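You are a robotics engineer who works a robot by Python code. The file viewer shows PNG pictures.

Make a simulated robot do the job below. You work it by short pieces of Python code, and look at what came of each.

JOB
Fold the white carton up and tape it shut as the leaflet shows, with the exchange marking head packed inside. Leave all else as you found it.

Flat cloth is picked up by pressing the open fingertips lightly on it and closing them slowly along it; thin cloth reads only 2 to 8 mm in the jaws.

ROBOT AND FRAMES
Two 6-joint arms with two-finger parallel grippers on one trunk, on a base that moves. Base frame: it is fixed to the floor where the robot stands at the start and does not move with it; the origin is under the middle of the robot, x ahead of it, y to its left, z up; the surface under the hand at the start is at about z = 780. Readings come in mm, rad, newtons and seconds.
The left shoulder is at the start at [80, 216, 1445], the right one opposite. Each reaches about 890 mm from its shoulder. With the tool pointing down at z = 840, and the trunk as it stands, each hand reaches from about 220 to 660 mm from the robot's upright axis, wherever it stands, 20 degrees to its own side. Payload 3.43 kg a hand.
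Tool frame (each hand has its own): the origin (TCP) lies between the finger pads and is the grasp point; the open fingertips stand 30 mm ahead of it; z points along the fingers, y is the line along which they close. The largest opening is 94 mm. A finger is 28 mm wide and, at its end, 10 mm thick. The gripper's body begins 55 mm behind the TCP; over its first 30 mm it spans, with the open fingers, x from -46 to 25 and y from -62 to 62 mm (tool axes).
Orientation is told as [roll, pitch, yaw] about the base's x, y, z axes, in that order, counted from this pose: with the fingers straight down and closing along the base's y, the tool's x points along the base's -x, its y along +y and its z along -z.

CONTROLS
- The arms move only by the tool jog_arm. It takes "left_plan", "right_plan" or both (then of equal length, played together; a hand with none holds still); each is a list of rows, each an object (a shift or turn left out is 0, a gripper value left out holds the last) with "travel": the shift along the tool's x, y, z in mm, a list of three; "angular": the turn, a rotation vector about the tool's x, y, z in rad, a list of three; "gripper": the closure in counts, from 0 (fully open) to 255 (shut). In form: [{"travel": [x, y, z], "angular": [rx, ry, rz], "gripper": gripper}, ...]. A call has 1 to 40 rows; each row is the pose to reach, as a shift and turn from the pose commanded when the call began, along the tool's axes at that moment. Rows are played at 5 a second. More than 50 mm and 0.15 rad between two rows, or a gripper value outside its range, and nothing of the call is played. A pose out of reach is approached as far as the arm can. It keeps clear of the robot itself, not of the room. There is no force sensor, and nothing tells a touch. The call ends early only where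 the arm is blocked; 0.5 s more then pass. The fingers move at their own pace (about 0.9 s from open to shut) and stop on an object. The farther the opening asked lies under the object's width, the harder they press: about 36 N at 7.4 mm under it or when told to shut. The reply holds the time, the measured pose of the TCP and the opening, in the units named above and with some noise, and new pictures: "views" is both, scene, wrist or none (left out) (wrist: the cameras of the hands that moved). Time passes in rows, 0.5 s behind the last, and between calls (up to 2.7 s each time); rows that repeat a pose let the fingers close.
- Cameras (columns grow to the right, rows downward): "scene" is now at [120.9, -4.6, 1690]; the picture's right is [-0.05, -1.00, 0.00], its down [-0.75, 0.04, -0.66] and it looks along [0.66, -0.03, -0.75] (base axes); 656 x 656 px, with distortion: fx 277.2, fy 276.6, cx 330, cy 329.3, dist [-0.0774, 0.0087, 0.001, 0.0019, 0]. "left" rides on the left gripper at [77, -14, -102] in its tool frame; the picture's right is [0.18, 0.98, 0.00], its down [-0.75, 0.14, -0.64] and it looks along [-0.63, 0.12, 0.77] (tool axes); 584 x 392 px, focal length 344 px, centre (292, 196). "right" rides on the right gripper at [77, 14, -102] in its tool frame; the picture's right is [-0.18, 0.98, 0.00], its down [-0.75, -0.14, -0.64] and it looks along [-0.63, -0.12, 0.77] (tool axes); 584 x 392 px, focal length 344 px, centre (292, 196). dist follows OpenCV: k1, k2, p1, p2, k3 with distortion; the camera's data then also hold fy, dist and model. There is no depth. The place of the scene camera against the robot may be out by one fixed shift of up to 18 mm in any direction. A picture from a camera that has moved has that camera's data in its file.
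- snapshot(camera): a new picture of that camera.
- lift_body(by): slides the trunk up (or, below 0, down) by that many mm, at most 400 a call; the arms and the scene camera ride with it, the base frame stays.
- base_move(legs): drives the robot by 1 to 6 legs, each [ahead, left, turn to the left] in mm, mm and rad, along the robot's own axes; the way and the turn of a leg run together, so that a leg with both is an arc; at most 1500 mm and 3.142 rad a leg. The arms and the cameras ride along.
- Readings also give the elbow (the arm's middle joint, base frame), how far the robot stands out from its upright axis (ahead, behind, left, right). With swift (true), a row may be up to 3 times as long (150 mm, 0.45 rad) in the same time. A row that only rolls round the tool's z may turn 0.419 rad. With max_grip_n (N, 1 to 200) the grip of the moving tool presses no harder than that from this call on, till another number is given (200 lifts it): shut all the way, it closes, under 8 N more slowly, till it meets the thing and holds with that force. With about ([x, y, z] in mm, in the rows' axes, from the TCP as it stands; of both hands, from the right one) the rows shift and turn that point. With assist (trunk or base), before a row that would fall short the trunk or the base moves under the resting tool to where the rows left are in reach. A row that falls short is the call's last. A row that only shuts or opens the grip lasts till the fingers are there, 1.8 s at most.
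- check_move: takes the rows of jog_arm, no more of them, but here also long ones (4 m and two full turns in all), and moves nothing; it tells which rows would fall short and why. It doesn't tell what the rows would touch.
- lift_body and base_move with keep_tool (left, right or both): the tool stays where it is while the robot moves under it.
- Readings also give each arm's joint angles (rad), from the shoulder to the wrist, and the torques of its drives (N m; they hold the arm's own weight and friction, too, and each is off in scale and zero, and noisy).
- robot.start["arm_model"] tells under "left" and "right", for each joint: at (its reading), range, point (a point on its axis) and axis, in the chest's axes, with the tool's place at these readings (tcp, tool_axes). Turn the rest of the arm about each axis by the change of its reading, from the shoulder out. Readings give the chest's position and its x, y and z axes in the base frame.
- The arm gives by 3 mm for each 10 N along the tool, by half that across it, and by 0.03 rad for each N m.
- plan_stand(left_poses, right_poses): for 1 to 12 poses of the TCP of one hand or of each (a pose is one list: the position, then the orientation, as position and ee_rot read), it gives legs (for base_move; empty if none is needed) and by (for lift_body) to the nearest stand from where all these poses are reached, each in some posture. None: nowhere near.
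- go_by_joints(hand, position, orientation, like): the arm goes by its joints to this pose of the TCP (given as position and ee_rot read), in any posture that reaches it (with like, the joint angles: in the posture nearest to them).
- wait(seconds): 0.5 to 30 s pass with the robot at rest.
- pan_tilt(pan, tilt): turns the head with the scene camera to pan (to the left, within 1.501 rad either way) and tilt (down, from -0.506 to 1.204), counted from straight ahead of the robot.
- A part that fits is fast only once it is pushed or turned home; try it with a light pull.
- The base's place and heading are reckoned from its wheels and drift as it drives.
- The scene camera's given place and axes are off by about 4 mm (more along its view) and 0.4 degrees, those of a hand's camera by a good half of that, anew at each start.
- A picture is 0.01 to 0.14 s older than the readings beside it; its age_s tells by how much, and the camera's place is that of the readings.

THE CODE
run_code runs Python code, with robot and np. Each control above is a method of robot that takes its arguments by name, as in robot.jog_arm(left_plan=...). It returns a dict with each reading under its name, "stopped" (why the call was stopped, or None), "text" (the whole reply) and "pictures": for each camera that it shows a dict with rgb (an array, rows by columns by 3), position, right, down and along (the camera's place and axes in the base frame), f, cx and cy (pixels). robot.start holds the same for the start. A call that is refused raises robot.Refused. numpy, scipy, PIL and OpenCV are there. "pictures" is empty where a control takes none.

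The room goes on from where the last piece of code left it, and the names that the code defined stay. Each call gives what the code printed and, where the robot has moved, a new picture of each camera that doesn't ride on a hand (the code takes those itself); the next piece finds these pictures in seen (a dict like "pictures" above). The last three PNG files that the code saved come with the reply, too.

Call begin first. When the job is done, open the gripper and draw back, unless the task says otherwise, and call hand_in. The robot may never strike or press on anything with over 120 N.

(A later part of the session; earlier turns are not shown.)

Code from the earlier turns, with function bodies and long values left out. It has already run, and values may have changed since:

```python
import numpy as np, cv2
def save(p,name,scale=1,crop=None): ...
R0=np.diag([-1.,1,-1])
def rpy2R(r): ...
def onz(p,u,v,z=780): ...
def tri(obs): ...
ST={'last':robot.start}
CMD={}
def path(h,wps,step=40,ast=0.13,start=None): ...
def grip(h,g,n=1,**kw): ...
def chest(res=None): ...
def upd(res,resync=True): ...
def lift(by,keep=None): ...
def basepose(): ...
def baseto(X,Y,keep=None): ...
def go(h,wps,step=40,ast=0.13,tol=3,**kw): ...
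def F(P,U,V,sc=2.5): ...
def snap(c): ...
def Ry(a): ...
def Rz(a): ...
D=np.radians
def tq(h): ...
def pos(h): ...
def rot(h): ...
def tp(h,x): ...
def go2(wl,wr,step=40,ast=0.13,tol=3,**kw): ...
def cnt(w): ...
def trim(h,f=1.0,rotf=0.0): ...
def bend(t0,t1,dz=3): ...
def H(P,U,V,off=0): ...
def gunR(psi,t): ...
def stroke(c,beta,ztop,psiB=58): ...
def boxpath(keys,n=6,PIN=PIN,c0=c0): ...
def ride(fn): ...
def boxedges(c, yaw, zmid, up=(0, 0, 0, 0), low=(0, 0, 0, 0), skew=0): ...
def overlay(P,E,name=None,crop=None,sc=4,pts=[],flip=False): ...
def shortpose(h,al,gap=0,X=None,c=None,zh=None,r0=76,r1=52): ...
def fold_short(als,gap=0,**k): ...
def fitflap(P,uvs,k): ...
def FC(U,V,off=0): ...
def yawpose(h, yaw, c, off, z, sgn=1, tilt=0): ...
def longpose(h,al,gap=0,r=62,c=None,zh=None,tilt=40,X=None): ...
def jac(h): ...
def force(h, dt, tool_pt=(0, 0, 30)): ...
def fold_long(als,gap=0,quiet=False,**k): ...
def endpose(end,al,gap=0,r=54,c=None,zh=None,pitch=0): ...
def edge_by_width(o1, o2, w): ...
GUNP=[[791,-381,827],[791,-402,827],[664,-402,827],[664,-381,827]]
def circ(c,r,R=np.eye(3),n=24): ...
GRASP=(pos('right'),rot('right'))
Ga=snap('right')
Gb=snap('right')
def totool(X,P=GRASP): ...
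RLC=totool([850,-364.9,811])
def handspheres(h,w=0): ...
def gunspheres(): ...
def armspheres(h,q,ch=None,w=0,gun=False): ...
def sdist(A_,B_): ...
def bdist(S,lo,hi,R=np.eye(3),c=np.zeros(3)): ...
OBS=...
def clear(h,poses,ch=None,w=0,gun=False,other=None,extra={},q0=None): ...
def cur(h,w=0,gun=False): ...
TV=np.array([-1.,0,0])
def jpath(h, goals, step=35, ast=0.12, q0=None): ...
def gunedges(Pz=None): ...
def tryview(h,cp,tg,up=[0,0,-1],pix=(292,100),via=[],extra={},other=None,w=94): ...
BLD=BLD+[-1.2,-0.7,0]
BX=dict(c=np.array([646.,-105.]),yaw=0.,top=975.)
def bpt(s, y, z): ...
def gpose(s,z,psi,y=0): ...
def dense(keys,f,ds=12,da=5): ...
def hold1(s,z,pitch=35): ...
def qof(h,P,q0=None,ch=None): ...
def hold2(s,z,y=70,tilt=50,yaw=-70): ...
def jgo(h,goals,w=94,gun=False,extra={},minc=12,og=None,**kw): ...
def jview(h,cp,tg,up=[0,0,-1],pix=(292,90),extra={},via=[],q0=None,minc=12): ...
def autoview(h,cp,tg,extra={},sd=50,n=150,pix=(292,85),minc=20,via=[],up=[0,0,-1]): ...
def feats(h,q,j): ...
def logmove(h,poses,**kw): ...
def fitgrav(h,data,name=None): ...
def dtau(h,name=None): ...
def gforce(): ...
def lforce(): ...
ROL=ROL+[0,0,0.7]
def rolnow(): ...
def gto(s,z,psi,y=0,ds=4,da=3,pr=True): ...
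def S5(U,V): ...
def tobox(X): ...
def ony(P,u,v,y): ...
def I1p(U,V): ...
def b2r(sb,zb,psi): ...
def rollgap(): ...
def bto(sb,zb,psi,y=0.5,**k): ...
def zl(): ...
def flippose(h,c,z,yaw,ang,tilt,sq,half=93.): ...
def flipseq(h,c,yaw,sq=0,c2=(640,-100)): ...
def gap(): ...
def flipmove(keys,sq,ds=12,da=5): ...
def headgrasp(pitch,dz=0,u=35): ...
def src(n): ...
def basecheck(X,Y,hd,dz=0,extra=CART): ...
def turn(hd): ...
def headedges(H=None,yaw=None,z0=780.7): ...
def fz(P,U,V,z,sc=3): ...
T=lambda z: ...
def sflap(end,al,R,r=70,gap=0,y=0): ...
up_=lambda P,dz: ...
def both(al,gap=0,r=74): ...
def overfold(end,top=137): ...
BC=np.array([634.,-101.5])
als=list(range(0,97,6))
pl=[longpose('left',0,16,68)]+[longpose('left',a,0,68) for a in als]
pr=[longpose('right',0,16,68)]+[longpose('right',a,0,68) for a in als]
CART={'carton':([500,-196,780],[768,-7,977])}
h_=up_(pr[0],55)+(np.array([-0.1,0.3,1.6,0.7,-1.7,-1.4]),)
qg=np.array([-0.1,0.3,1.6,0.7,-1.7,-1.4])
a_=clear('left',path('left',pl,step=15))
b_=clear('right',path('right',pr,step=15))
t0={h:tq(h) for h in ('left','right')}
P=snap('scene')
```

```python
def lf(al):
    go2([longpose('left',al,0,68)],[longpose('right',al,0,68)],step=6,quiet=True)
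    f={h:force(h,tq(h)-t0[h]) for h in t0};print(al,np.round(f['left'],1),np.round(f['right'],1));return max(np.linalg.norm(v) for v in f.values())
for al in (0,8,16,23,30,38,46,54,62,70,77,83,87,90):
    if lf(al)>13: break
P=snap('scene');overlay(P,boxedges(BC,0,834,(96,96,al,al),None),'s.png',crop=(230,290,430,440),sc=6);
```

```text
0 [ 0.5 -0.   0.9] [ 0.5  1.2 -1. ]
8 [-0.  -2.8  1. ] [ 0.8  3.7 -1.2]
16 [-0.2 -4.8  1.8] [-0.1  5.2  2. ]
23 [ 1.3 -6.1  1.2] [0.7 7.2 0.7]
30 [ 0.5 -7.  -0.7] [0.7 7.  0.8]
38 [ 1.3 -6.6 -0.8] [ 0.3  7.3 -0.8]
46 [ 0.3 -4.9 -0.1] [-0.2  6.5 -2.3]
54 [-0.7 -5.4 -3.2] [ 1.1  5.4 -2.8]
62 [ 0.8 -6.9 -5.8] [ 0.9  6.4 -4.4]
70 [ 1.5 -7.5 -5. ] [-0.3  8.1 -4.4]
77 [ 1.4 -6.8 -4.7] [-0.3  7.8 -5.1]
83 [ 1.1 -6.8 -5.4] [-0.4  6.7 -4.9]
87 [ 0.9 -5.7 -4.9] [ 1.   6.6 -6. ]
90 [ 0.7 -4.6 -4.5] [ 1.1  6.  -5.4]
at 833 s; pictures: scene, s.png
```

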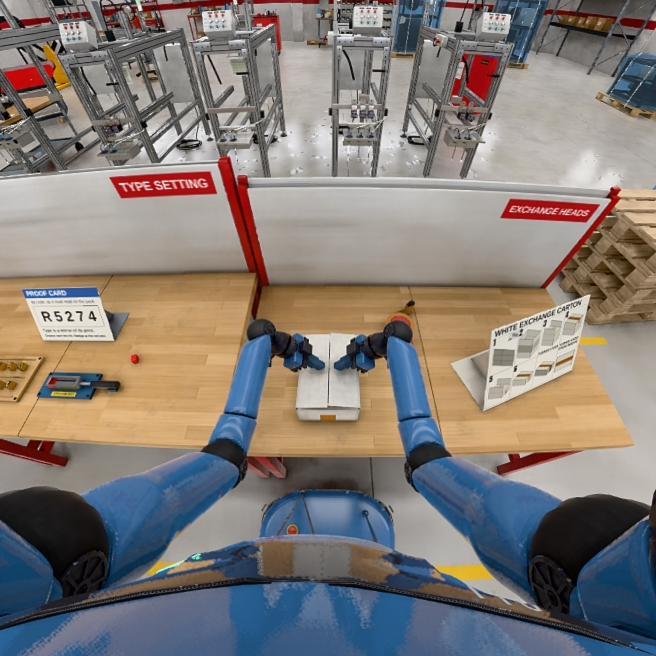

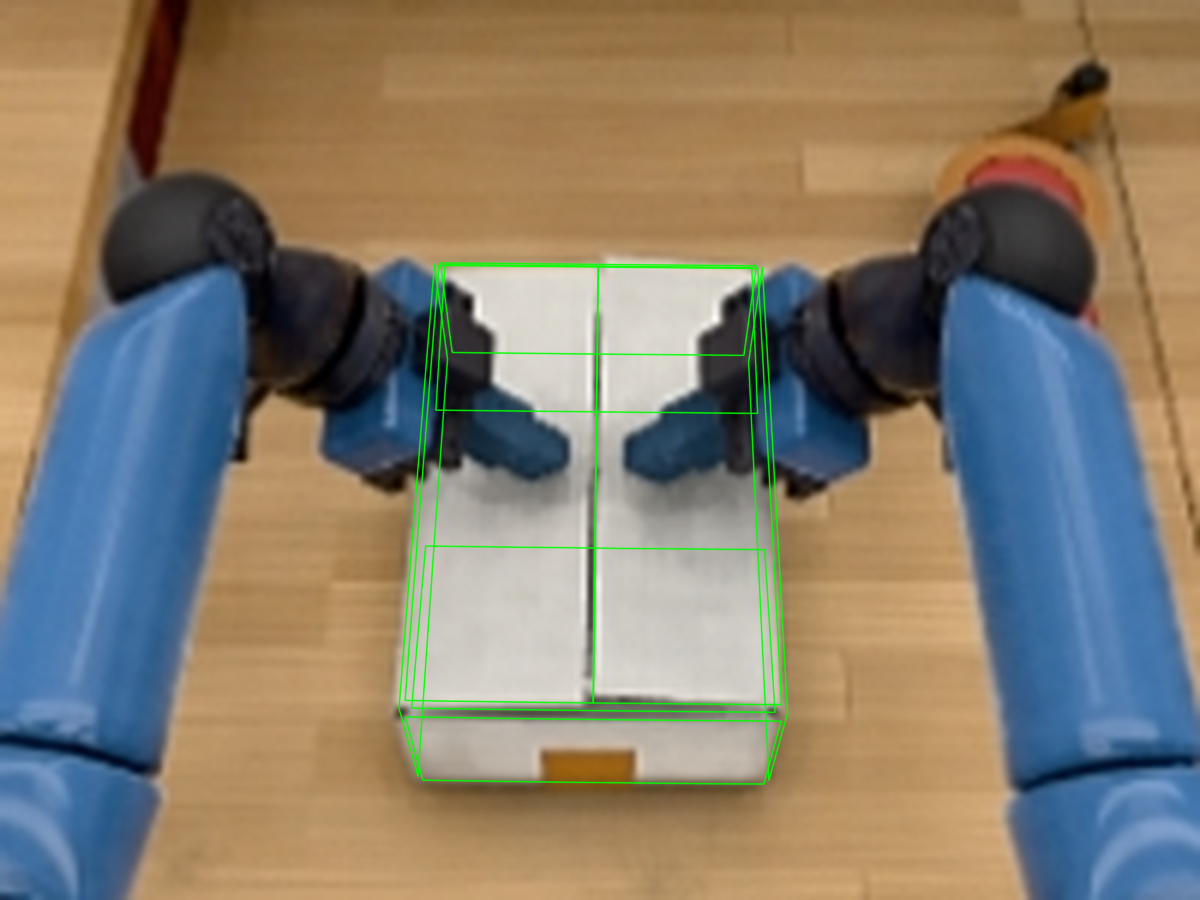

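```python
for al in (92,94,95.5,97):
    m=lf(al);print('   low corner z',[round(float(min(tp(h,[sx,0,30])[2] for sx in (-14,14))),1) for h in ('left','right')])
    if m>14: break
Wl=snap('left');Wr=snap('right');Ps=snap('scene')
E=boxedges(BC,0,834,(96,96,90,90),None)
save(np.hstack([overlay(Wl,E,sc=1.6,flip=True),overlay(Wr,E,sc=1.6,flip=True)]),'h1.png')
save(Ps,'s.png',8,crop=(270,315,390,435))
```

```text
92 [-0.2 -2.8 -2.8] [ 0.1  5.7 -5.7]
   low corner z [887.0, 888.7]
94 [ 0.3 -3.9 -4.6] [-0.3  4.5 -5.1]
   low corner z [885.4, 887.1]
95.5 [ 1.  -4.1 -6.3] [-0.6  4.7 -5. ]
   low corner z [883.9, 886.4]
97 [ 1.3 -5.  -8.4] [ 0.3  3.9 -4.9]
   low corner z [883.9, 884.8]
at 835 s; pictures: scene, h1.png, s.png
```

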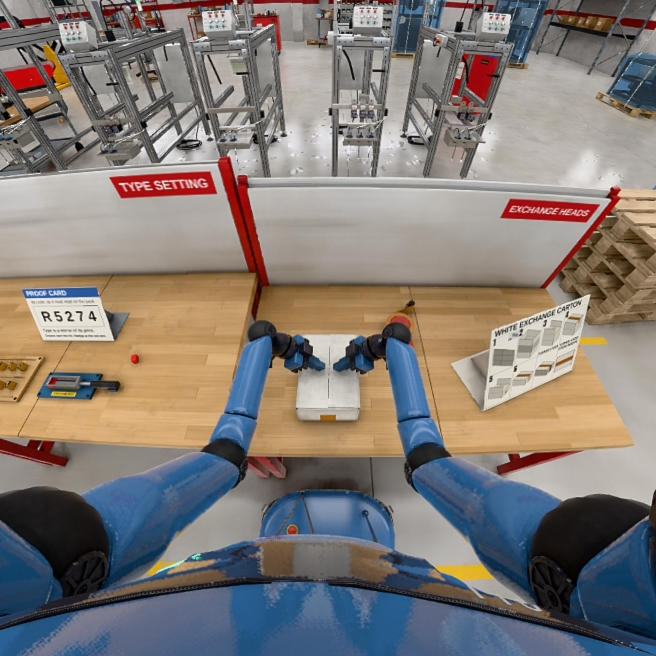

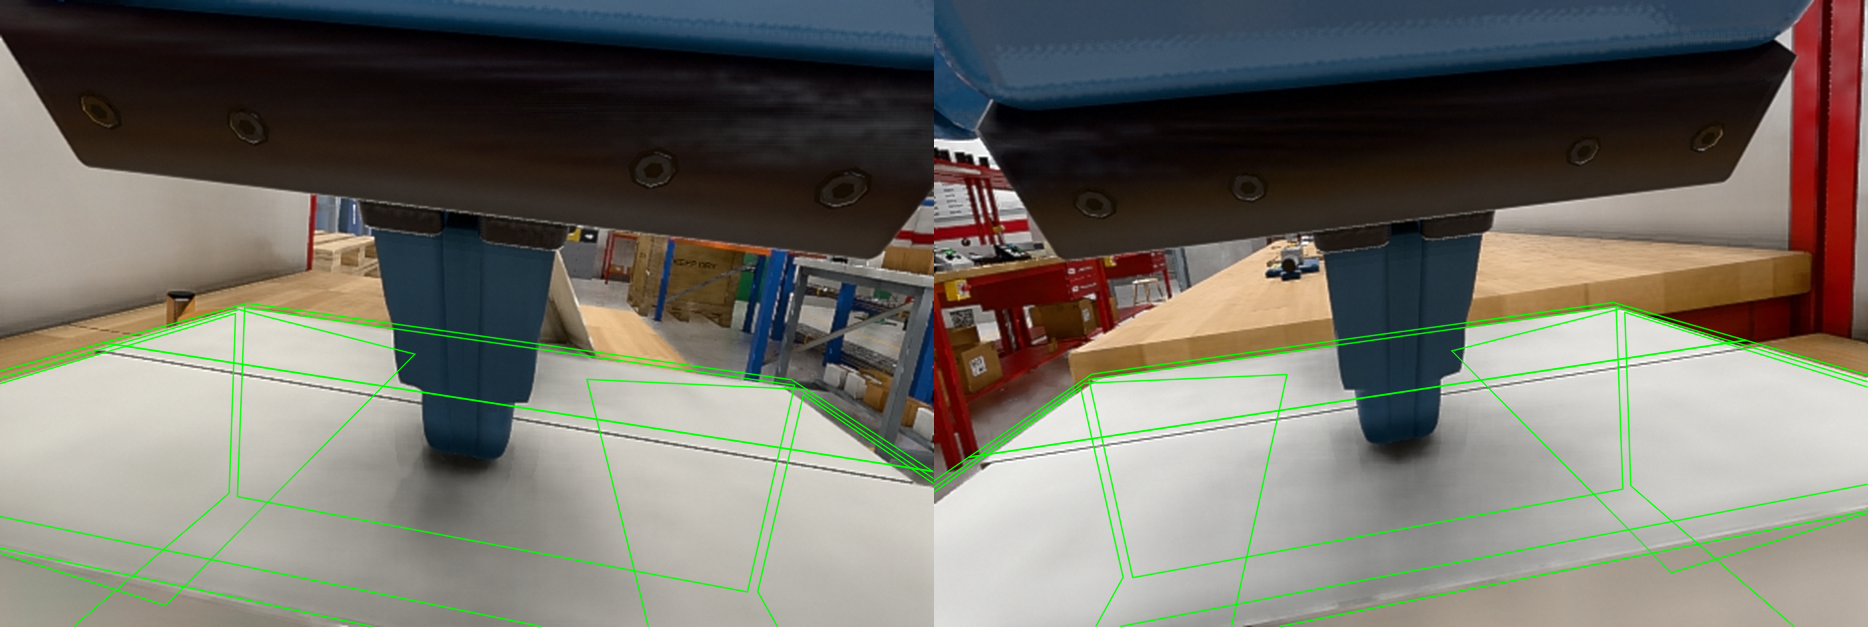

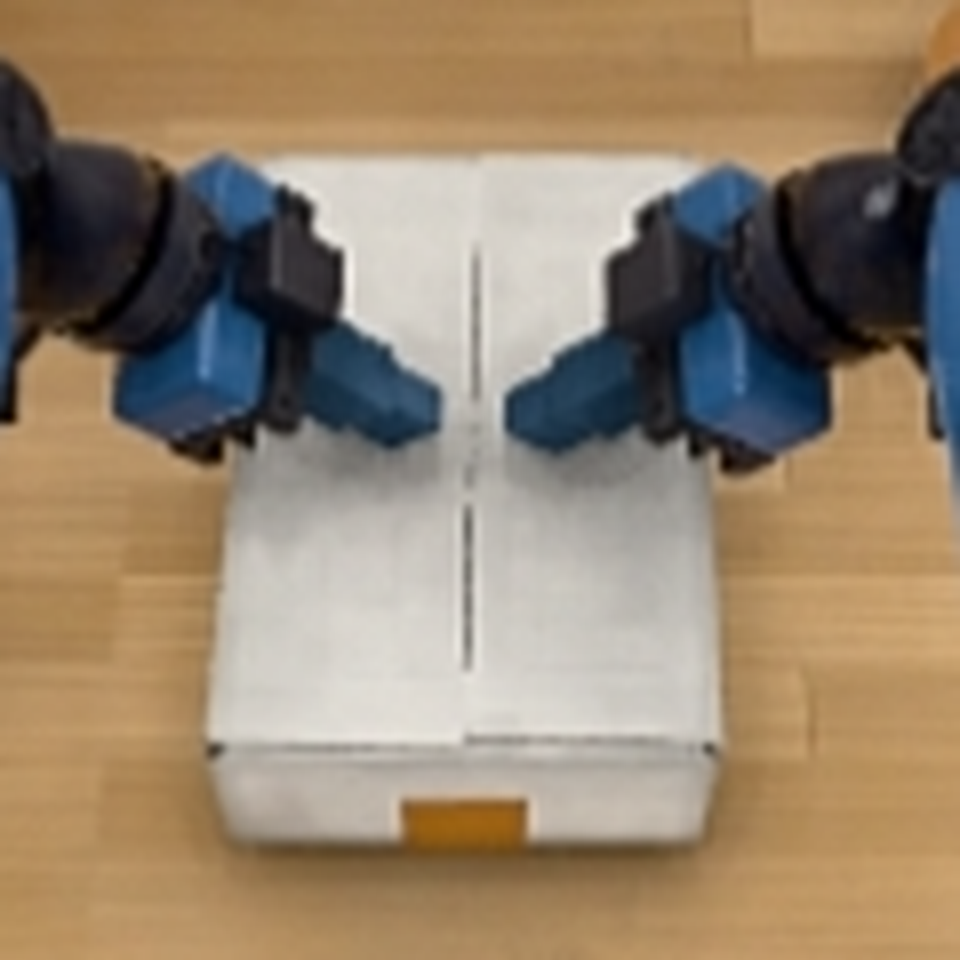

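```python
print(tri([F(Wl,103,352,1.6),F(Wr,811,348,1.6)]));print(tri([F(Wl,912,482,1.6),F(Wr,51,463,1.6)]))
for uv in ((481,157),(464,745),(404,800),(527,800)): print(uv,np.round(onz(Ps,270+uv[0]/8,315+uv[1]/8,886),1))
for al in (98.5,100):
    go('right',[longpose('right',al,0,68)],quiet=True);print(np.round(force('right',tq('right')-t0['right']),1),round(float(min(tp('right',[sx,0,30])[2] for sx in (-14,14))),1))
go2([longpose('left',a,0,68) for a in (90,80,70,60,50)],[longpose('right',a,0,68) for a in (90,80,70,60,50)],step=8,quiet=True)
go2([(CMD['left'][0]+[0,50,45],CMD['left'][1])],[(CMD['right'][0]+[0,-50,45],CMD['right'][1])],step=15)
P=snap('scene');overlay(P,boxedges(BC,0,834,(96,96,61,61),None),'s.png',crop=(230,290,430,440),sc=6);
```

```text
(array([ 760.981, -100.778,  885.762]), [0.021585701777953364, 0.021585701777847827])
(array([ 511.18 , -101.493,  885.454]), [0.8926135140944853, 0.8926135140943127])
(481, 157) [ 761.8 -103.1  886. ]
(464, 745) [504.6 -99.2 886. ]
(404, 800) [484.1 -78.2 886. ]
(527, 800) [ 484.7 -121.7  886. ]
[  1.6   5.1 -10.2] 884.6
[  2.4   5.4 -12.7] 884.6
 left p=[633.665   8.807 998.3  ] rpy=[ 0.001 -0.701 -1.571] w=0.0 err=[-0.335  1.186 -0.189] aerr=[-0.003 -0.001  0.   ] q=[0.042, 0.284, 0.0, 1.625, 0.735, -1.857, -1.384]
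 right p=[ 633.58  -211.013  998.4  ] rpy=[-0.002 -0.701  1.576] w=0.0 err=[-0.42  -0.392 -0.089] aerr=[ 0.003 -0.002  0.004] q=[0.073, 0.278, 0.0, 1.635, 0.738, -1.873, -1.395]
at 839 s; pictures: scene, s.png
```

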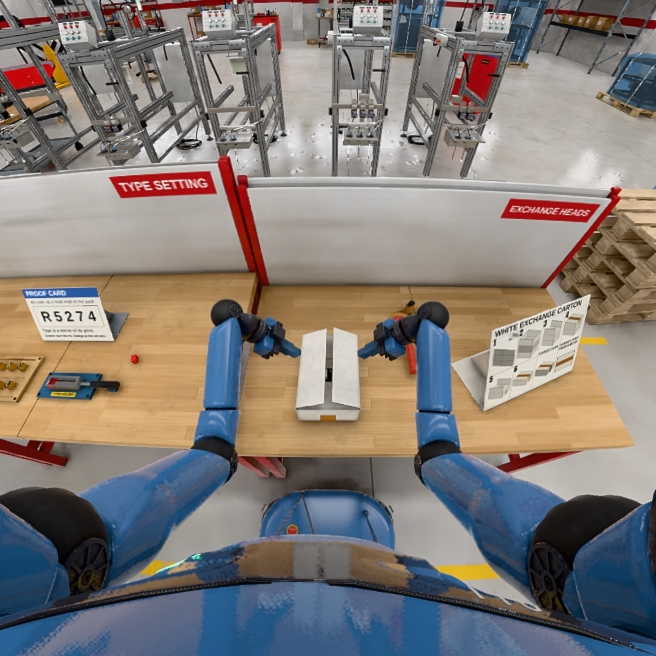

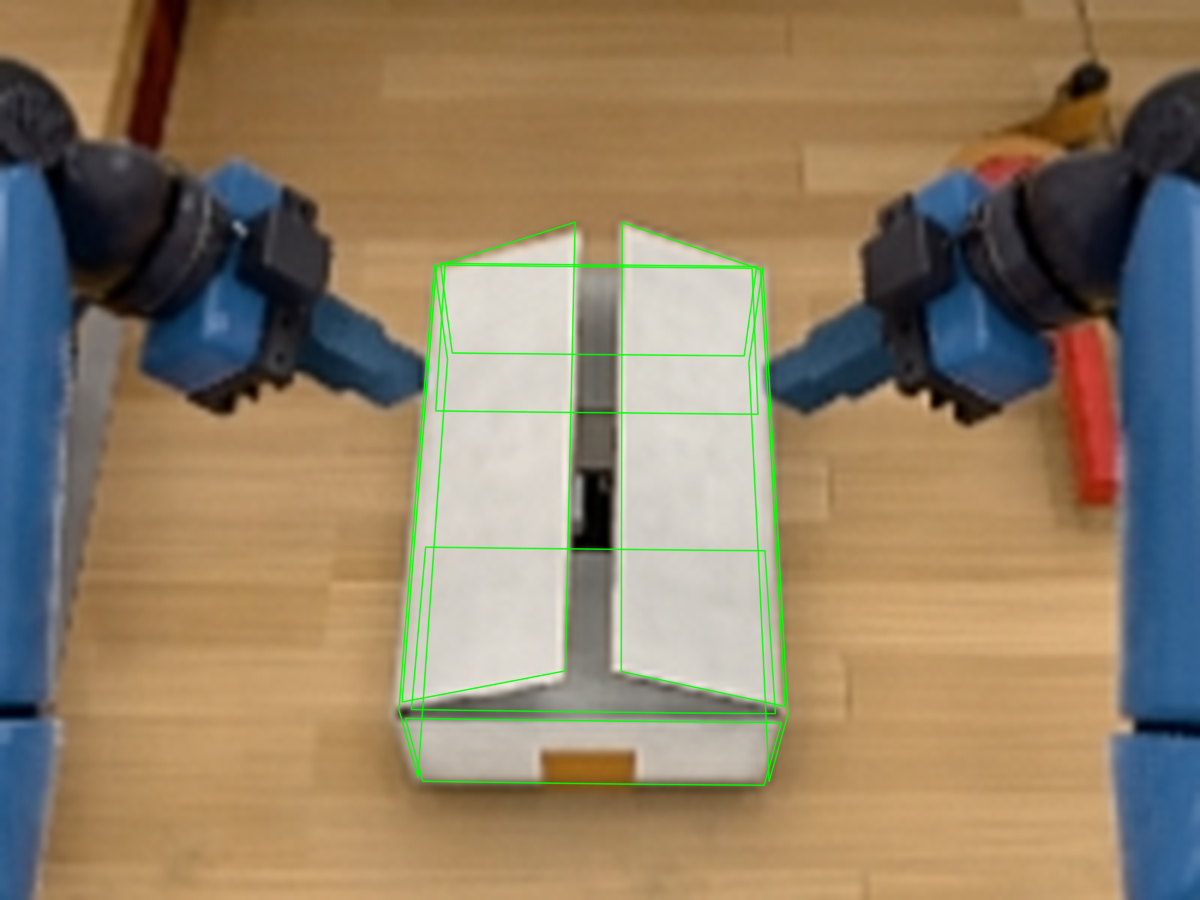

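```python
CART={'carton':([500,-196,780],[768,-7,932])}
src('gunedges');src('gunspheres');print(GRASP,GUNP);print(BX,TV,ROL,BLD,RLC)
jgo('left',[np.array([0.15,0.25,2.0,0,-1.5,0])],extra=CART,minc=15)
jgo('right',[([700,-300,1000],Ry(-D(15))@R0,np.array([0,0.4,1.5,0,-1.7,0]))],extra=CART,minc=15)
if basecheck(124,-190,0.007,-72)>25:
    ride(lambda:baseto(124,-190));ride(lambda:lift(-72))
upd(robot.wait(seconds=1.0));trim('left');trim('right')
grip('right',cnt(55),1,max_grip_n=200)
go('right',[([770,-393,905],R0)],step=20)
Hh=snap('right');save(np.rot90(Hh['rgb'],2).copy(),'h1.png',2.5)
```

```text
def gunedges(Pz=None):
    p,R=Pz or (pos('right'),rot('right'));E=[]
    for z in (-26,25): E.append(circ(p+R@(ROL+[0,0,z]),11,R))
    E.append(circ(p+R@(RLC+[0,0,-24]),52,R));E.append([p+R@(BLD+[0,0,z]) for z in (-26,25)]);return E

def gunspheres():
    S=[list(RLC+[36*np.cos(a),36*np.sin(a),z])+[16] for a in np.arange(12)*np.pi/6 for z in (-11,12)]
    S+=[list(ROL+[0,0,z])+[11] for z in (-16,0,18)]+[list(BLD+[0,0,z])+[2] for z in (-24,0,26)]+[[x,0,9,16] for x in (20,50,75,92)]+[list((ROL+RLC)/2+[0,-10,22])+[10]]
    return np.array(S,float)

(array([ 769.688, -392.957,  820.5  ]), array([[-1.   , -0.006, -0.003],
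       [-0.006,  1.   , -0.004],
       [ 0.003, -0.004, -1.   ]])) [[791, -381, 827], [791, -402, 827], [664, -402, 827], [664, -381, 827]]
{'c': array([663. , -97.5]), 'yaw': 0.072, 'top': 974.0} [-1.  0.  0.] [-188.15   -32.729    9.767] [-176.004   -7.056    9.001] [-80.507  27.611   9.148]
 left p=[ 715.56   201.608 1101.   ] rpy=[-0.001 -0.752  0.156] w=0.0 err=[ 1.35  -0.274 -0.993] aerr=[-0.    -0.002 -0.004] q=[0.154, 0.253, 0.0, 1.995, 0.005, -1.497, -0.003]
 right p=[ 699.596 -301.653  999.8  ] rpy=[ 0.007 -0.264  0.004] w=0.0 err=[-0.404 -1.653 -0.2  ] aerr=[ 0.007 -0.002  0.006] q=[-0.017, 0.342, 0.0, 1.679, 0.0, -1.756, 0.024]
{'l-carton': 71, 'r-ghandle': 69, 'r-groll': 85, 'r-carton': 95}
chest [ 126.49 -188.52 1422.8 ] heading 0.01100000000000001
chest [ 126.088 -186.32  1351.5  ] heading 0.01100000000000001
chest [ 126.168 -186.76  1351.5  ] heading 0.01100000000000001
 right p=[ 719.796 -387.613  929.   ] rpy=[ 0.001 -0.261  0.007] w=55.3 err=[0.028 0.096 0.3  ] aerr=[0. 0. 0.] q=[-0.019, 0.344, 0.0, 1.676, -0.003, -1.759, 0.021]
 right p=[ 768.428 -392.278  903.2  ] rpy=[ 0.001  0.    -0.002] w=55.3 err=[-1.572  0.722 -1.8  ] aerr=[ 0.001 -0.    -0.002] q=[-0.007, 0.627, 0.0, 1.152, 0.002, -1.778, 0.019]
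at 852 s; pictures: scene, h1.png
```

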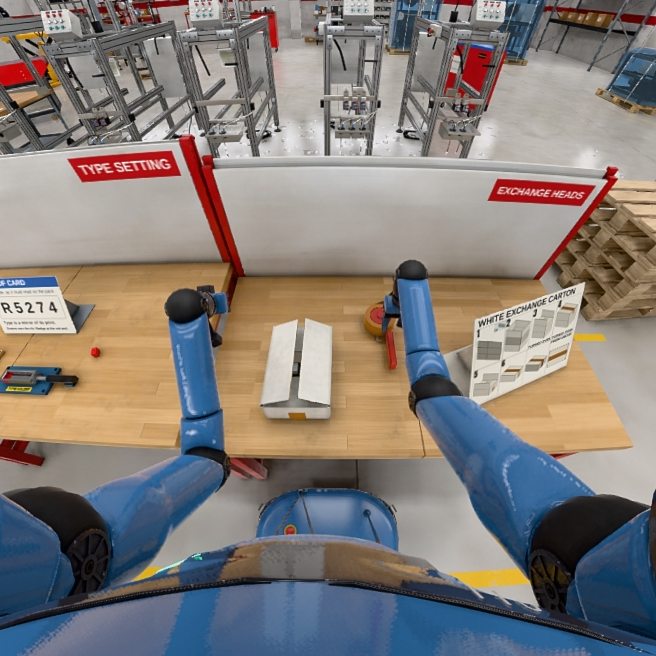

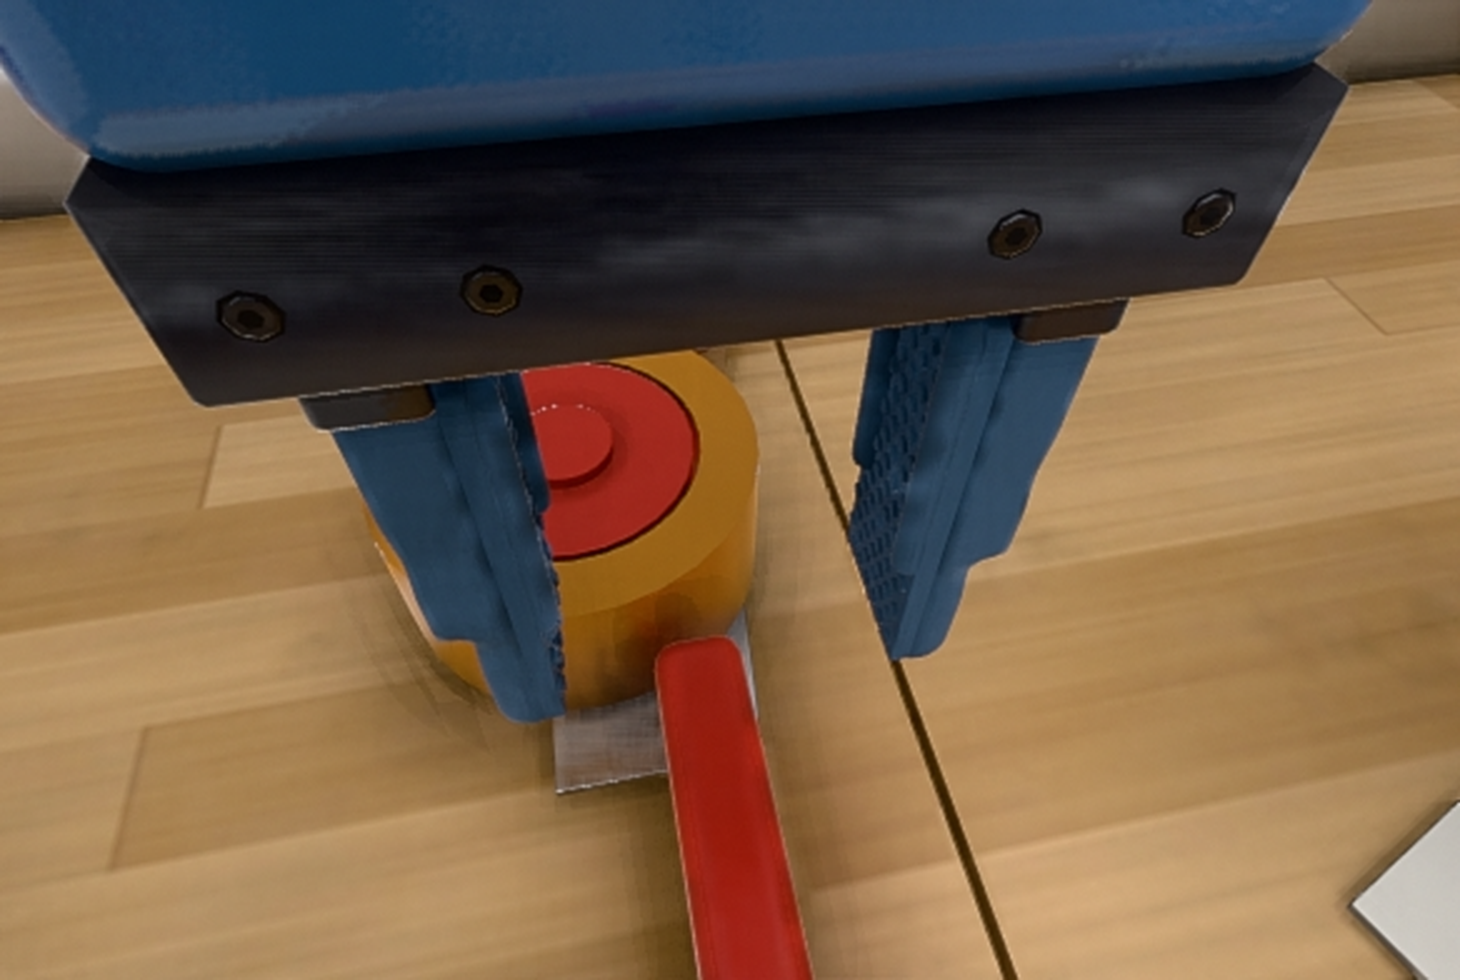

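```python
E=gunedges(GRASP)+[GUNP]
overlay(Hh,E,'h1.png',sc=2.5,flip=True)
save(np.hstack([np.rot90(Ga['rgb'],2),np.rot90(Gb['rgb'],2)]),'h2.png',1.6)
for U,V in ((657,652),(738,640),(700,978),(808,978),(556,793)):
    print(np.round(fz(Hh,U,V,826 if U!=556 else 783,2.5),1))
```

```text
[ 791.  -380.3  826. ]
[ 790.7 -400.1  826. ]
[ 720.5 -379.1  826. ]
[ 716.7 -399.2  826. ]
[ 778.4 -349.1  783. ]
at 852 s; pictures: h1.png, h2.png
```

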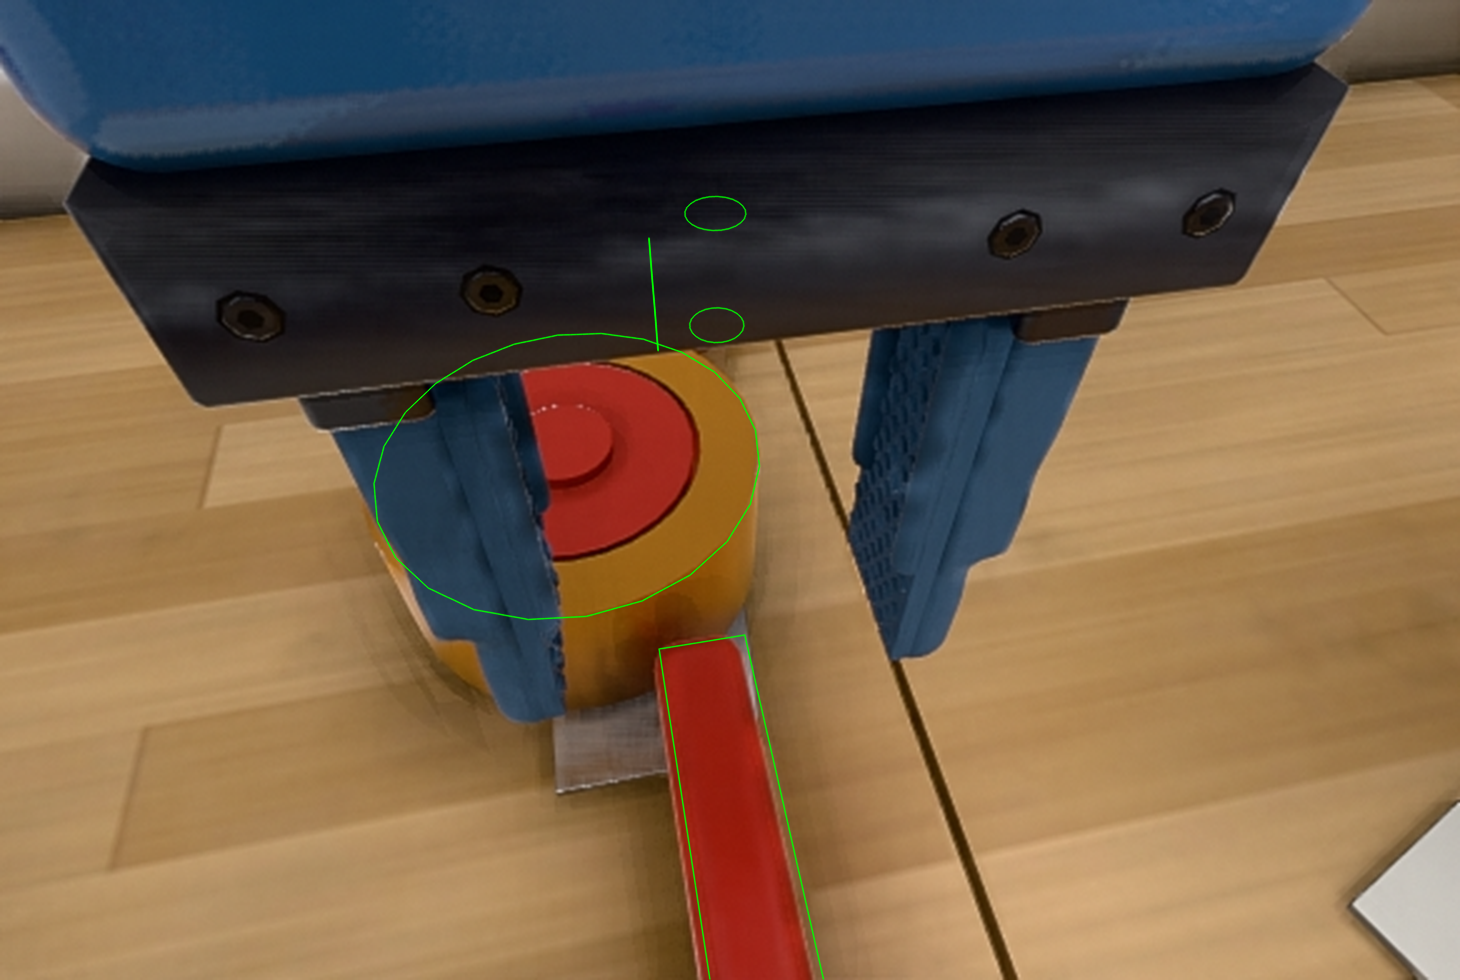

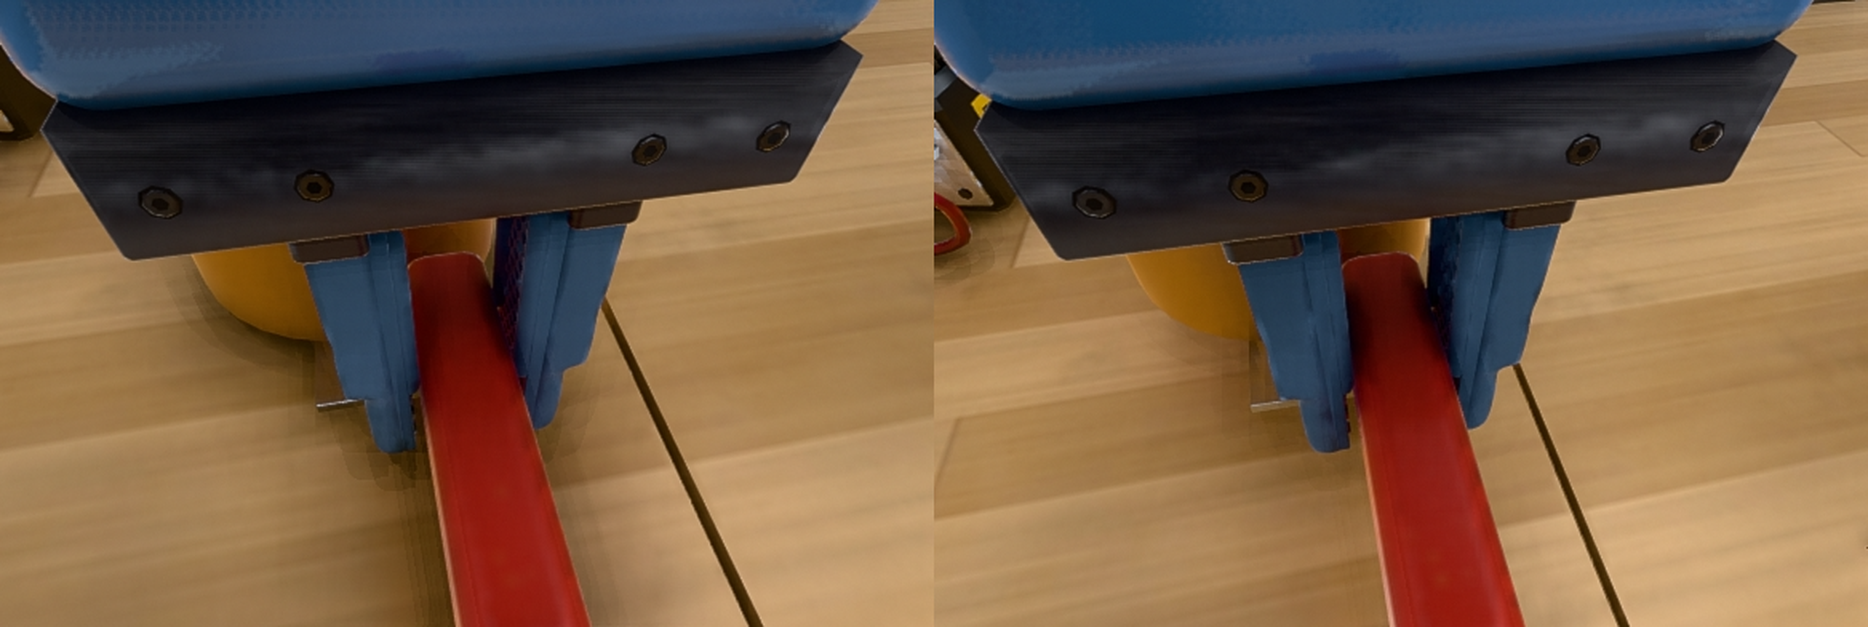

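```python
Rg2=Rz(-0.005)@R0
go('right',[([770,-391.5,850],Rg2)],step=15);trim('right',0.6)
go('right',[([770,-391.5,820],Rg2)],step=6);trim('right',0.6);go('right',[([770,-391.5,820],Rg2)],quiet=True)
grip('right',cnt(34),2);grip('right',255,5);GRASP2=(pos('right'),rot('right'))
G2a=snap('right')
a_=np.rot90(Ga['rgb'],2).astype(float);b_=np.rot90(G2a['rgb'],2).astype(float)
mix=np.stack([a_.mean(2),b_.mean(2),b_.mean(2)],2)*1.6
save(np.clip(mix,0,255).astype(np.uint8),'h1.png',4,crop=(100,110,450,392))
```

```text
right p=[ 768.162 -390.326  849.6  ] rpy=[ 0.001 -0.002 -0.002] w=55.3 err=[-1.838  1.174 -0.4  ] aerr=[ 0.001 -0.002  0.003] q=[-0.009, 0.627, 0.0, 0.984, 0.0, -1.607, 0.021]
 right p=[ 769.868 -392.697  819.4  ] rpy=[ 0.001 -0.002 -0.002] w=55.3 err=[-0.132 -1.197 -0.6  ] aerr=[ 0.001 -0.002  0.003] q=[-0.007, 0.644, 0.0, 0.857, 0.0, -1.499, 0.019]
 right p=[ 770.135 -391.421  820.1  ] rpy=[-0.    -0.002 -0.002] w=34.2 err=[0.135 0.079 0.1  ] aerr=[-0.    -0.002  0.003] q=[-0.009, 0.646, 0.0, 0.859, 0.0, -1.503, 0.021]
 right p=[ 769.534 -390.621  819.7  ] rpy=[ 0.001 -0.002 -0.002] w=26.2 err=[-0.466  0.879 -0.3  ] aerr=[ 0.001 -0.002  0.003] q=[-0.009, 0.642, 0.0, 0.862, 0.002, -1.504, 0.021]
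at 859 s; pictures: scene, h1.png
```

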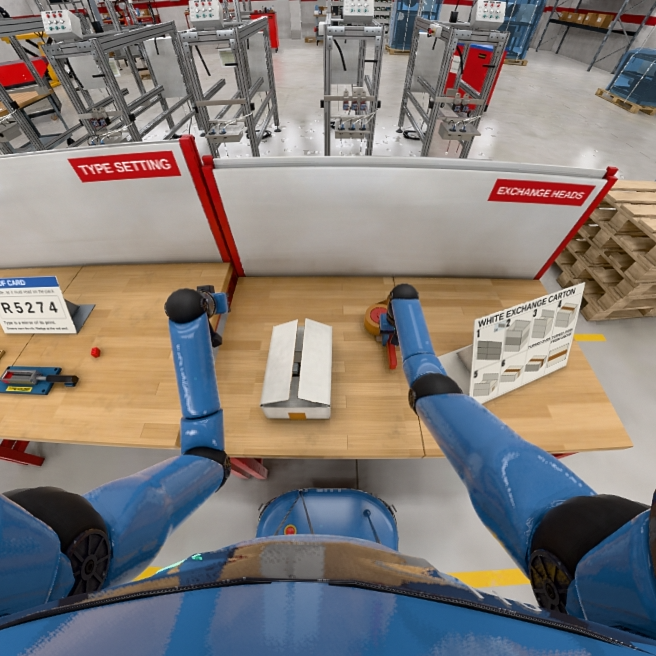

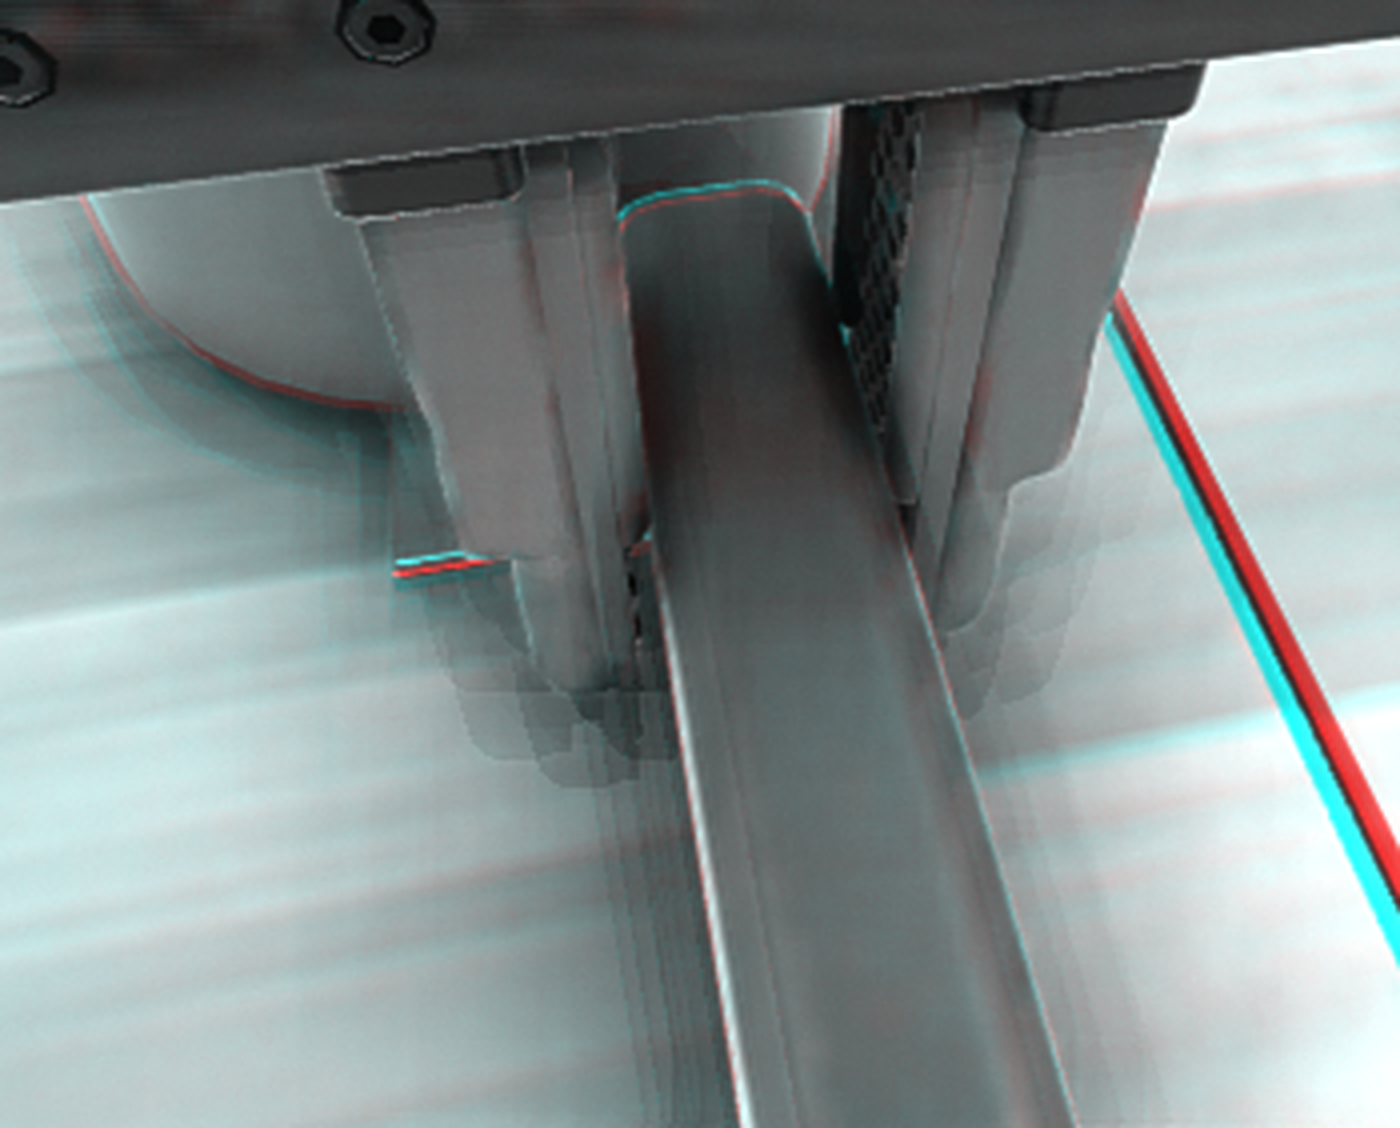

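```python
ROL=ROL+[-0.8,0,0];BLD=BLD+[-0.8,0,0];RLC=RLC+[-0.8,0,0]
ST['gun']=True;OBSG={k:OBS.pop(k) for k in ('ghandle','groll')}
BX=dict(c=np.array([634.,-101.3]),yaw=-0.004,top=886.)
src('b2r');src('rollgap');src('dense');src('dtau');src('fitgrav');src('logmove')
K1=[(-160,60,0,0),(-160,-45,0,0),(-142,-45,0,0),(-142,0,0,0),(-125,9,0,0),(10,9,0,0)]
K2=[(5,9,0,0),(120,9,0,0),(120,13,62,0),(141,2,62,0),(140,-56,62,0),b2r(140,-26,48)+(0,),b2r(126,-26,38)+(0,),b2r(160,-26,38)+(0,)]
for Z_ in (1250,1280,1310):
  for Xb_,Yb_ in ((115,-170),(130,-170)):
    ch_=(np.array([Xb_,Yb_,Z_*1.]),np.eye(3));pp=dense(K1,gpose);q_=qof('right',pp[0],np.array([0.17,0.6,1.55,1.57,-1.88,1.8]),ch_)
    ql=qof('left',hold1(-10,0,38),np.array([-0.6,0.4,1.4,0,-1.2,0.5]),ch_);SL=armspheres('left',ql,ch_,50)
    print(Xb_,Yb_,Z_,np.round(ql,2),{k:round(bdist(SL,*b)) for k,b in OBS.items() if bdist(SL,*b)<80})
    pq=dense(K1[:-1]+[(-55,9,0,0)],gpose);clear('right',pq,ch=ch_,w=26,gun=True,q0=q_,other=SL);clear('right',pp,ch=ch_,w=26,gun=True,q0=q_)
  for Xb_,Yb_ in ((-10,-185),(10,-185)):
    ch_=(np.array([Xb_,Yb_,Z_*1.]),np.eye(3));pp=dense(K2,gpose);q_=qof('right',pp[0],np.array([0.17,0.6,1.55,1.57,-1.88,1.8]),ch_)
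    ql=qof('left',hold2(80,0,66),np.array([0,0.4,1.4,0.8,-1.5,-0.8]),ch_);SL=armspheres('left',ql,ch_,50)
    print('  B',Xb_,Yb_,Z_,np.round(ql,2),{k:round(bdist(SL,*b)) for k,b in OBS.items() if bdist(SL,*b)<80})
    clear('right',pp,ch=ch_,w=26,gun=True,q0=q_,other=SL)
```

```text
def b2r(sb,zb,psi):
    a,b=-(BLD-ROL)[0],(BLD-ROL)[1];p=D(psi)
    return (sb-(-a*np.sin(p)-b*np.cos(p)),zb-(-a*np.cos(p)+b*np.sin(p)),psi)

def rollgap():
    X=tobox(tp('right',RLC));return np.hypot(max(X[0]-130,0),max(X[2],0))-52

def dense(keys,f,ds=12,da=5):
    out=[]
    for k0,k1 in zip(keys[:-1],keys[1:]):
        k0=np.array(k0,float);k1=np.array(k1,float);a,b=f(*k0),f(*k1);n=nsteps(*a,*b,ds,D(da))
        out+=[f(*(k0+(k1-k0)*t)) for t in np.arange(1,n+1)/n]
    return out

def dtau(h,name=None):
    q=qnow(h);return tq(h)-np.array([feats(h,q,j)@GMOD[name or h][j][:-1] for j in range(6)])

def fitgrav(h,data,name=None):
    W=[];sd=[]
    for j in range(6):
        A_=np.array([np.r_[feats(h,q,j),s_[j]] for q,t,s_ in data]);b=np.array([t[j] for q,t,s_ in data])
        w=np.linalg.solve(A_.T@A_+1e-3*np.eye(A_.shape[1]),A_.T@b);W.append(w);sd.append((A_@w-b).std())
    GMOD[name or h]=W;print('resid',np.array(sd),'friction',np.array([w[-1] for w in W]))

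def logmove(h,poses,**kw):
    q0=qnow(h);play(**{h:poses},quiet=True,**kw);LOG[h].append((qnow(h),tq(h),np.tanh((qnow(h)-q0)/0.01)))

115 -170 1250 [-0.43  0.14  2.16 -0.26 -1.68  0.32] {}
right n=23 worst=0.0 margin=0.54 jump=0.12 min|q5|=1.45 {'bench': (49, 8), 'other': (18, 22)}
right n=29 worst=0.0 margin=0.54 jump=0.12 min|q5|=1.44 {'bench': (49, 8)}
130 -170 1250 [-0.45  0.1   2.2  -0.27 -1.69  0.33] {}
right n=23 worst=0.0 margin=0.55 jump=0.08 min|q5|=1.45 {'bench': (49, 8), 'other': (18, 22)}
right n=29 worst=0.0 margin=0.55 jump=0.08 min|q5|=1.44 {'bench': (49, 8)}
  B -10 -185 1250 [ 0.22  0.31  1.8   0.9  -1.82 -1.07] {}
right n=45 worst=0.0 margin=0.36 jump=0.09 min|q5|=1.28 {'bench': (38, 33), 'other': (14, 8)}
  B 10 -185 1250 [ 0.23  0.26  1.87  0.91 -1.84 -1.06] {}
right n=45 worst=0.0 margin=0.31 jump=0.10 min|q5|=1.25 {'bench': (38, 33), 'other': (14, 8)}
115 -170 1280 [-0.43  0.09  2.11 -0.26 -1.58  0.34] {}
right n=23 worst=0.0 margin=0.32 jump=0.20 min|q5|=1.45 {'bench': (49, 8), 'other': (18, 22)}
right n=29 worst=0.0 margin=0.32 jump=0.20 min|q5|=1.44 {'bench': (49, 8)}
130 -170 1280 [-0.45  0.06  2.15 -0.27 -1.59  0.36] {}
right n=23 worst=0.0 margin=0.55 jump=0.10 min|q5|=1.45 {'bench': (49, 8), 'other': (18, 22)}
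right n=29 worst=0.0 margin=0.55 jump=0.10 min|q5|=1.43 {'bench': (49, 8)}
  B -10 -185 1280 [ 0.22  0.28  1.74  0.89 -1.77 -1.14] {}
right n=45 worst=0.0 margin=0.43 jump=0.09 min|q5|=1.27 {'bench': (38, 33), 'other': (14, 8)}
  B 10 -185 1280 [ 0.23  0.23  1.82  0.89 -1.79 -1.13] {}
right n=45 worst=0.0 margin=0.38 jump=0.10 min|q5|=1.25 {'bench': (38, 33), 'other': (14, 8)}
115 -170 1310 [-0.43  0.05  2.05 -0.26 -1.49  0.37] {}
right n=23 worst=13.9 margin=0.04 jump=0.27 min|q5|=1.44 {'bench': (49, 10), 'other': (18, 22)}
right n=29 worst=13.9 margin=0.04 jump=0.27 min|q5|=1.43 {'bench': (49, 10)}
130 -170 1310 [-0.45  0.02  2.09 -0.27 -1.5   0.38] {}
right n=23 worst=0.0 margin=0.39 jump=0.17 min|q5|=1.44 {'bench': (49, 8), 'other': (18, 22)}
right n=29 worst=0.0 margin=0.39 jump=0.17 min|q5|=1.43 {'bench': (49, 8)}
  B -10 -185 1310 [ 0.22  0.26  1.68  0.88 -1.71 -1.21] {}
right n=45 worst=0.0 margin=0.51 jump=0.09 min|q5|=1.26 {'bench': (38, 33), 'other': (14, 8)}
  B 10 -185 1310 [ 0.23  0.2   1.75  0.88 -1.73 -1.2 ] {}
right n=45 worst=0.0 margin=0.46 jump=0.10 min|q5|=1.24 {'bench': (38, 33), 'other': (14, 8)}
at 859 s; pictures: none, as the robot has not moved
```

```python
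go('right',[([770,-391.5,860],Rg2)],step=8)
G2b=snap('right')
go('right',[([765,-391.5,900],Rg2)],step=15)
jgo('right',[([740,-393,1010],rpy2R([0,-0.35,0])),([700,-290,1230],gunR(0,TV),np.array([0.17,0.6,1.55,1.57,-1.88,1.8]))],extra=CART,minc=20)
G2c=snap('right')
if basecheck(122,-170,0.011,-92)>25:
    ride(lambda:lift(-92));ride(lambda:baseto(122,-170))
upd(robot.wait(seconds=1.0));trim('left');trim('right');print(basepose(),chest()[0],np.round(gforce(),1))
save(np.hstack([np.rot90(G2b['rgb'],2),np.rot90(G2c['rgb'],2)]),'h1.png',1.6)
P=snap('scene');overlay(P,boxedges(BC,0,834,(96,96,63,63),None)+gunedges(),'s.png',crop=(200,200,480,440),sc=5);
```

```text
right p=[ 768.475 -391.042  860.1  ] rpy=[-0.002  0.008  0.001] w=26.2 err=[-1.525  0.458  0.1  ] aerr=[-0.002  0.008  0.006] q=[-0.009, 0.632, 0.0, 1.009, -0.002, -1.649, 0.021]
 right p=[ 764.138 -390.197  900.6  ] rpy=[ 0.007  0.002 -0.001] w=26.2 err=[-0.862  1.303  0.6  ] aerr=[0.007 0.002 0.004] q=[-0.005, 0.613, 0.0, 1.169, 0.005, -1.782, 0.019]
 right p=[ 699.916 -291.956 1230.2  ] rpy=[2.231 1.57  0.66 ] w=26.2 err=[-0.084 -1.956  0.2  ] aerr=[ 0.    -0.001 -0.   ] q=[0.201, 0.571, 0.0, 1.656, 1.688, -1.719, 2.234]
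{'l-bench': 94, 'l-lbench': 85, 'l-carton': 57, 'r-leaflet': 79, 'r-carton': 43}
chest [ 125.976 -186.704 1258.8  ] heading 0.01100000000000001
chest [ 121.217 -167.616 1258.9  ] heading 0.008000000000000007
chest [ 120.702 -169.028 1257.4  ] heading 0.008000000000000007
(array([ 120.22 , -166.389]), 0.008000000000000007) [ 120.702 -169.028 1257.4  ] [ 0.   0.1 -0.1]
at 870 s; pictures: scene, h1.png, s.png
```

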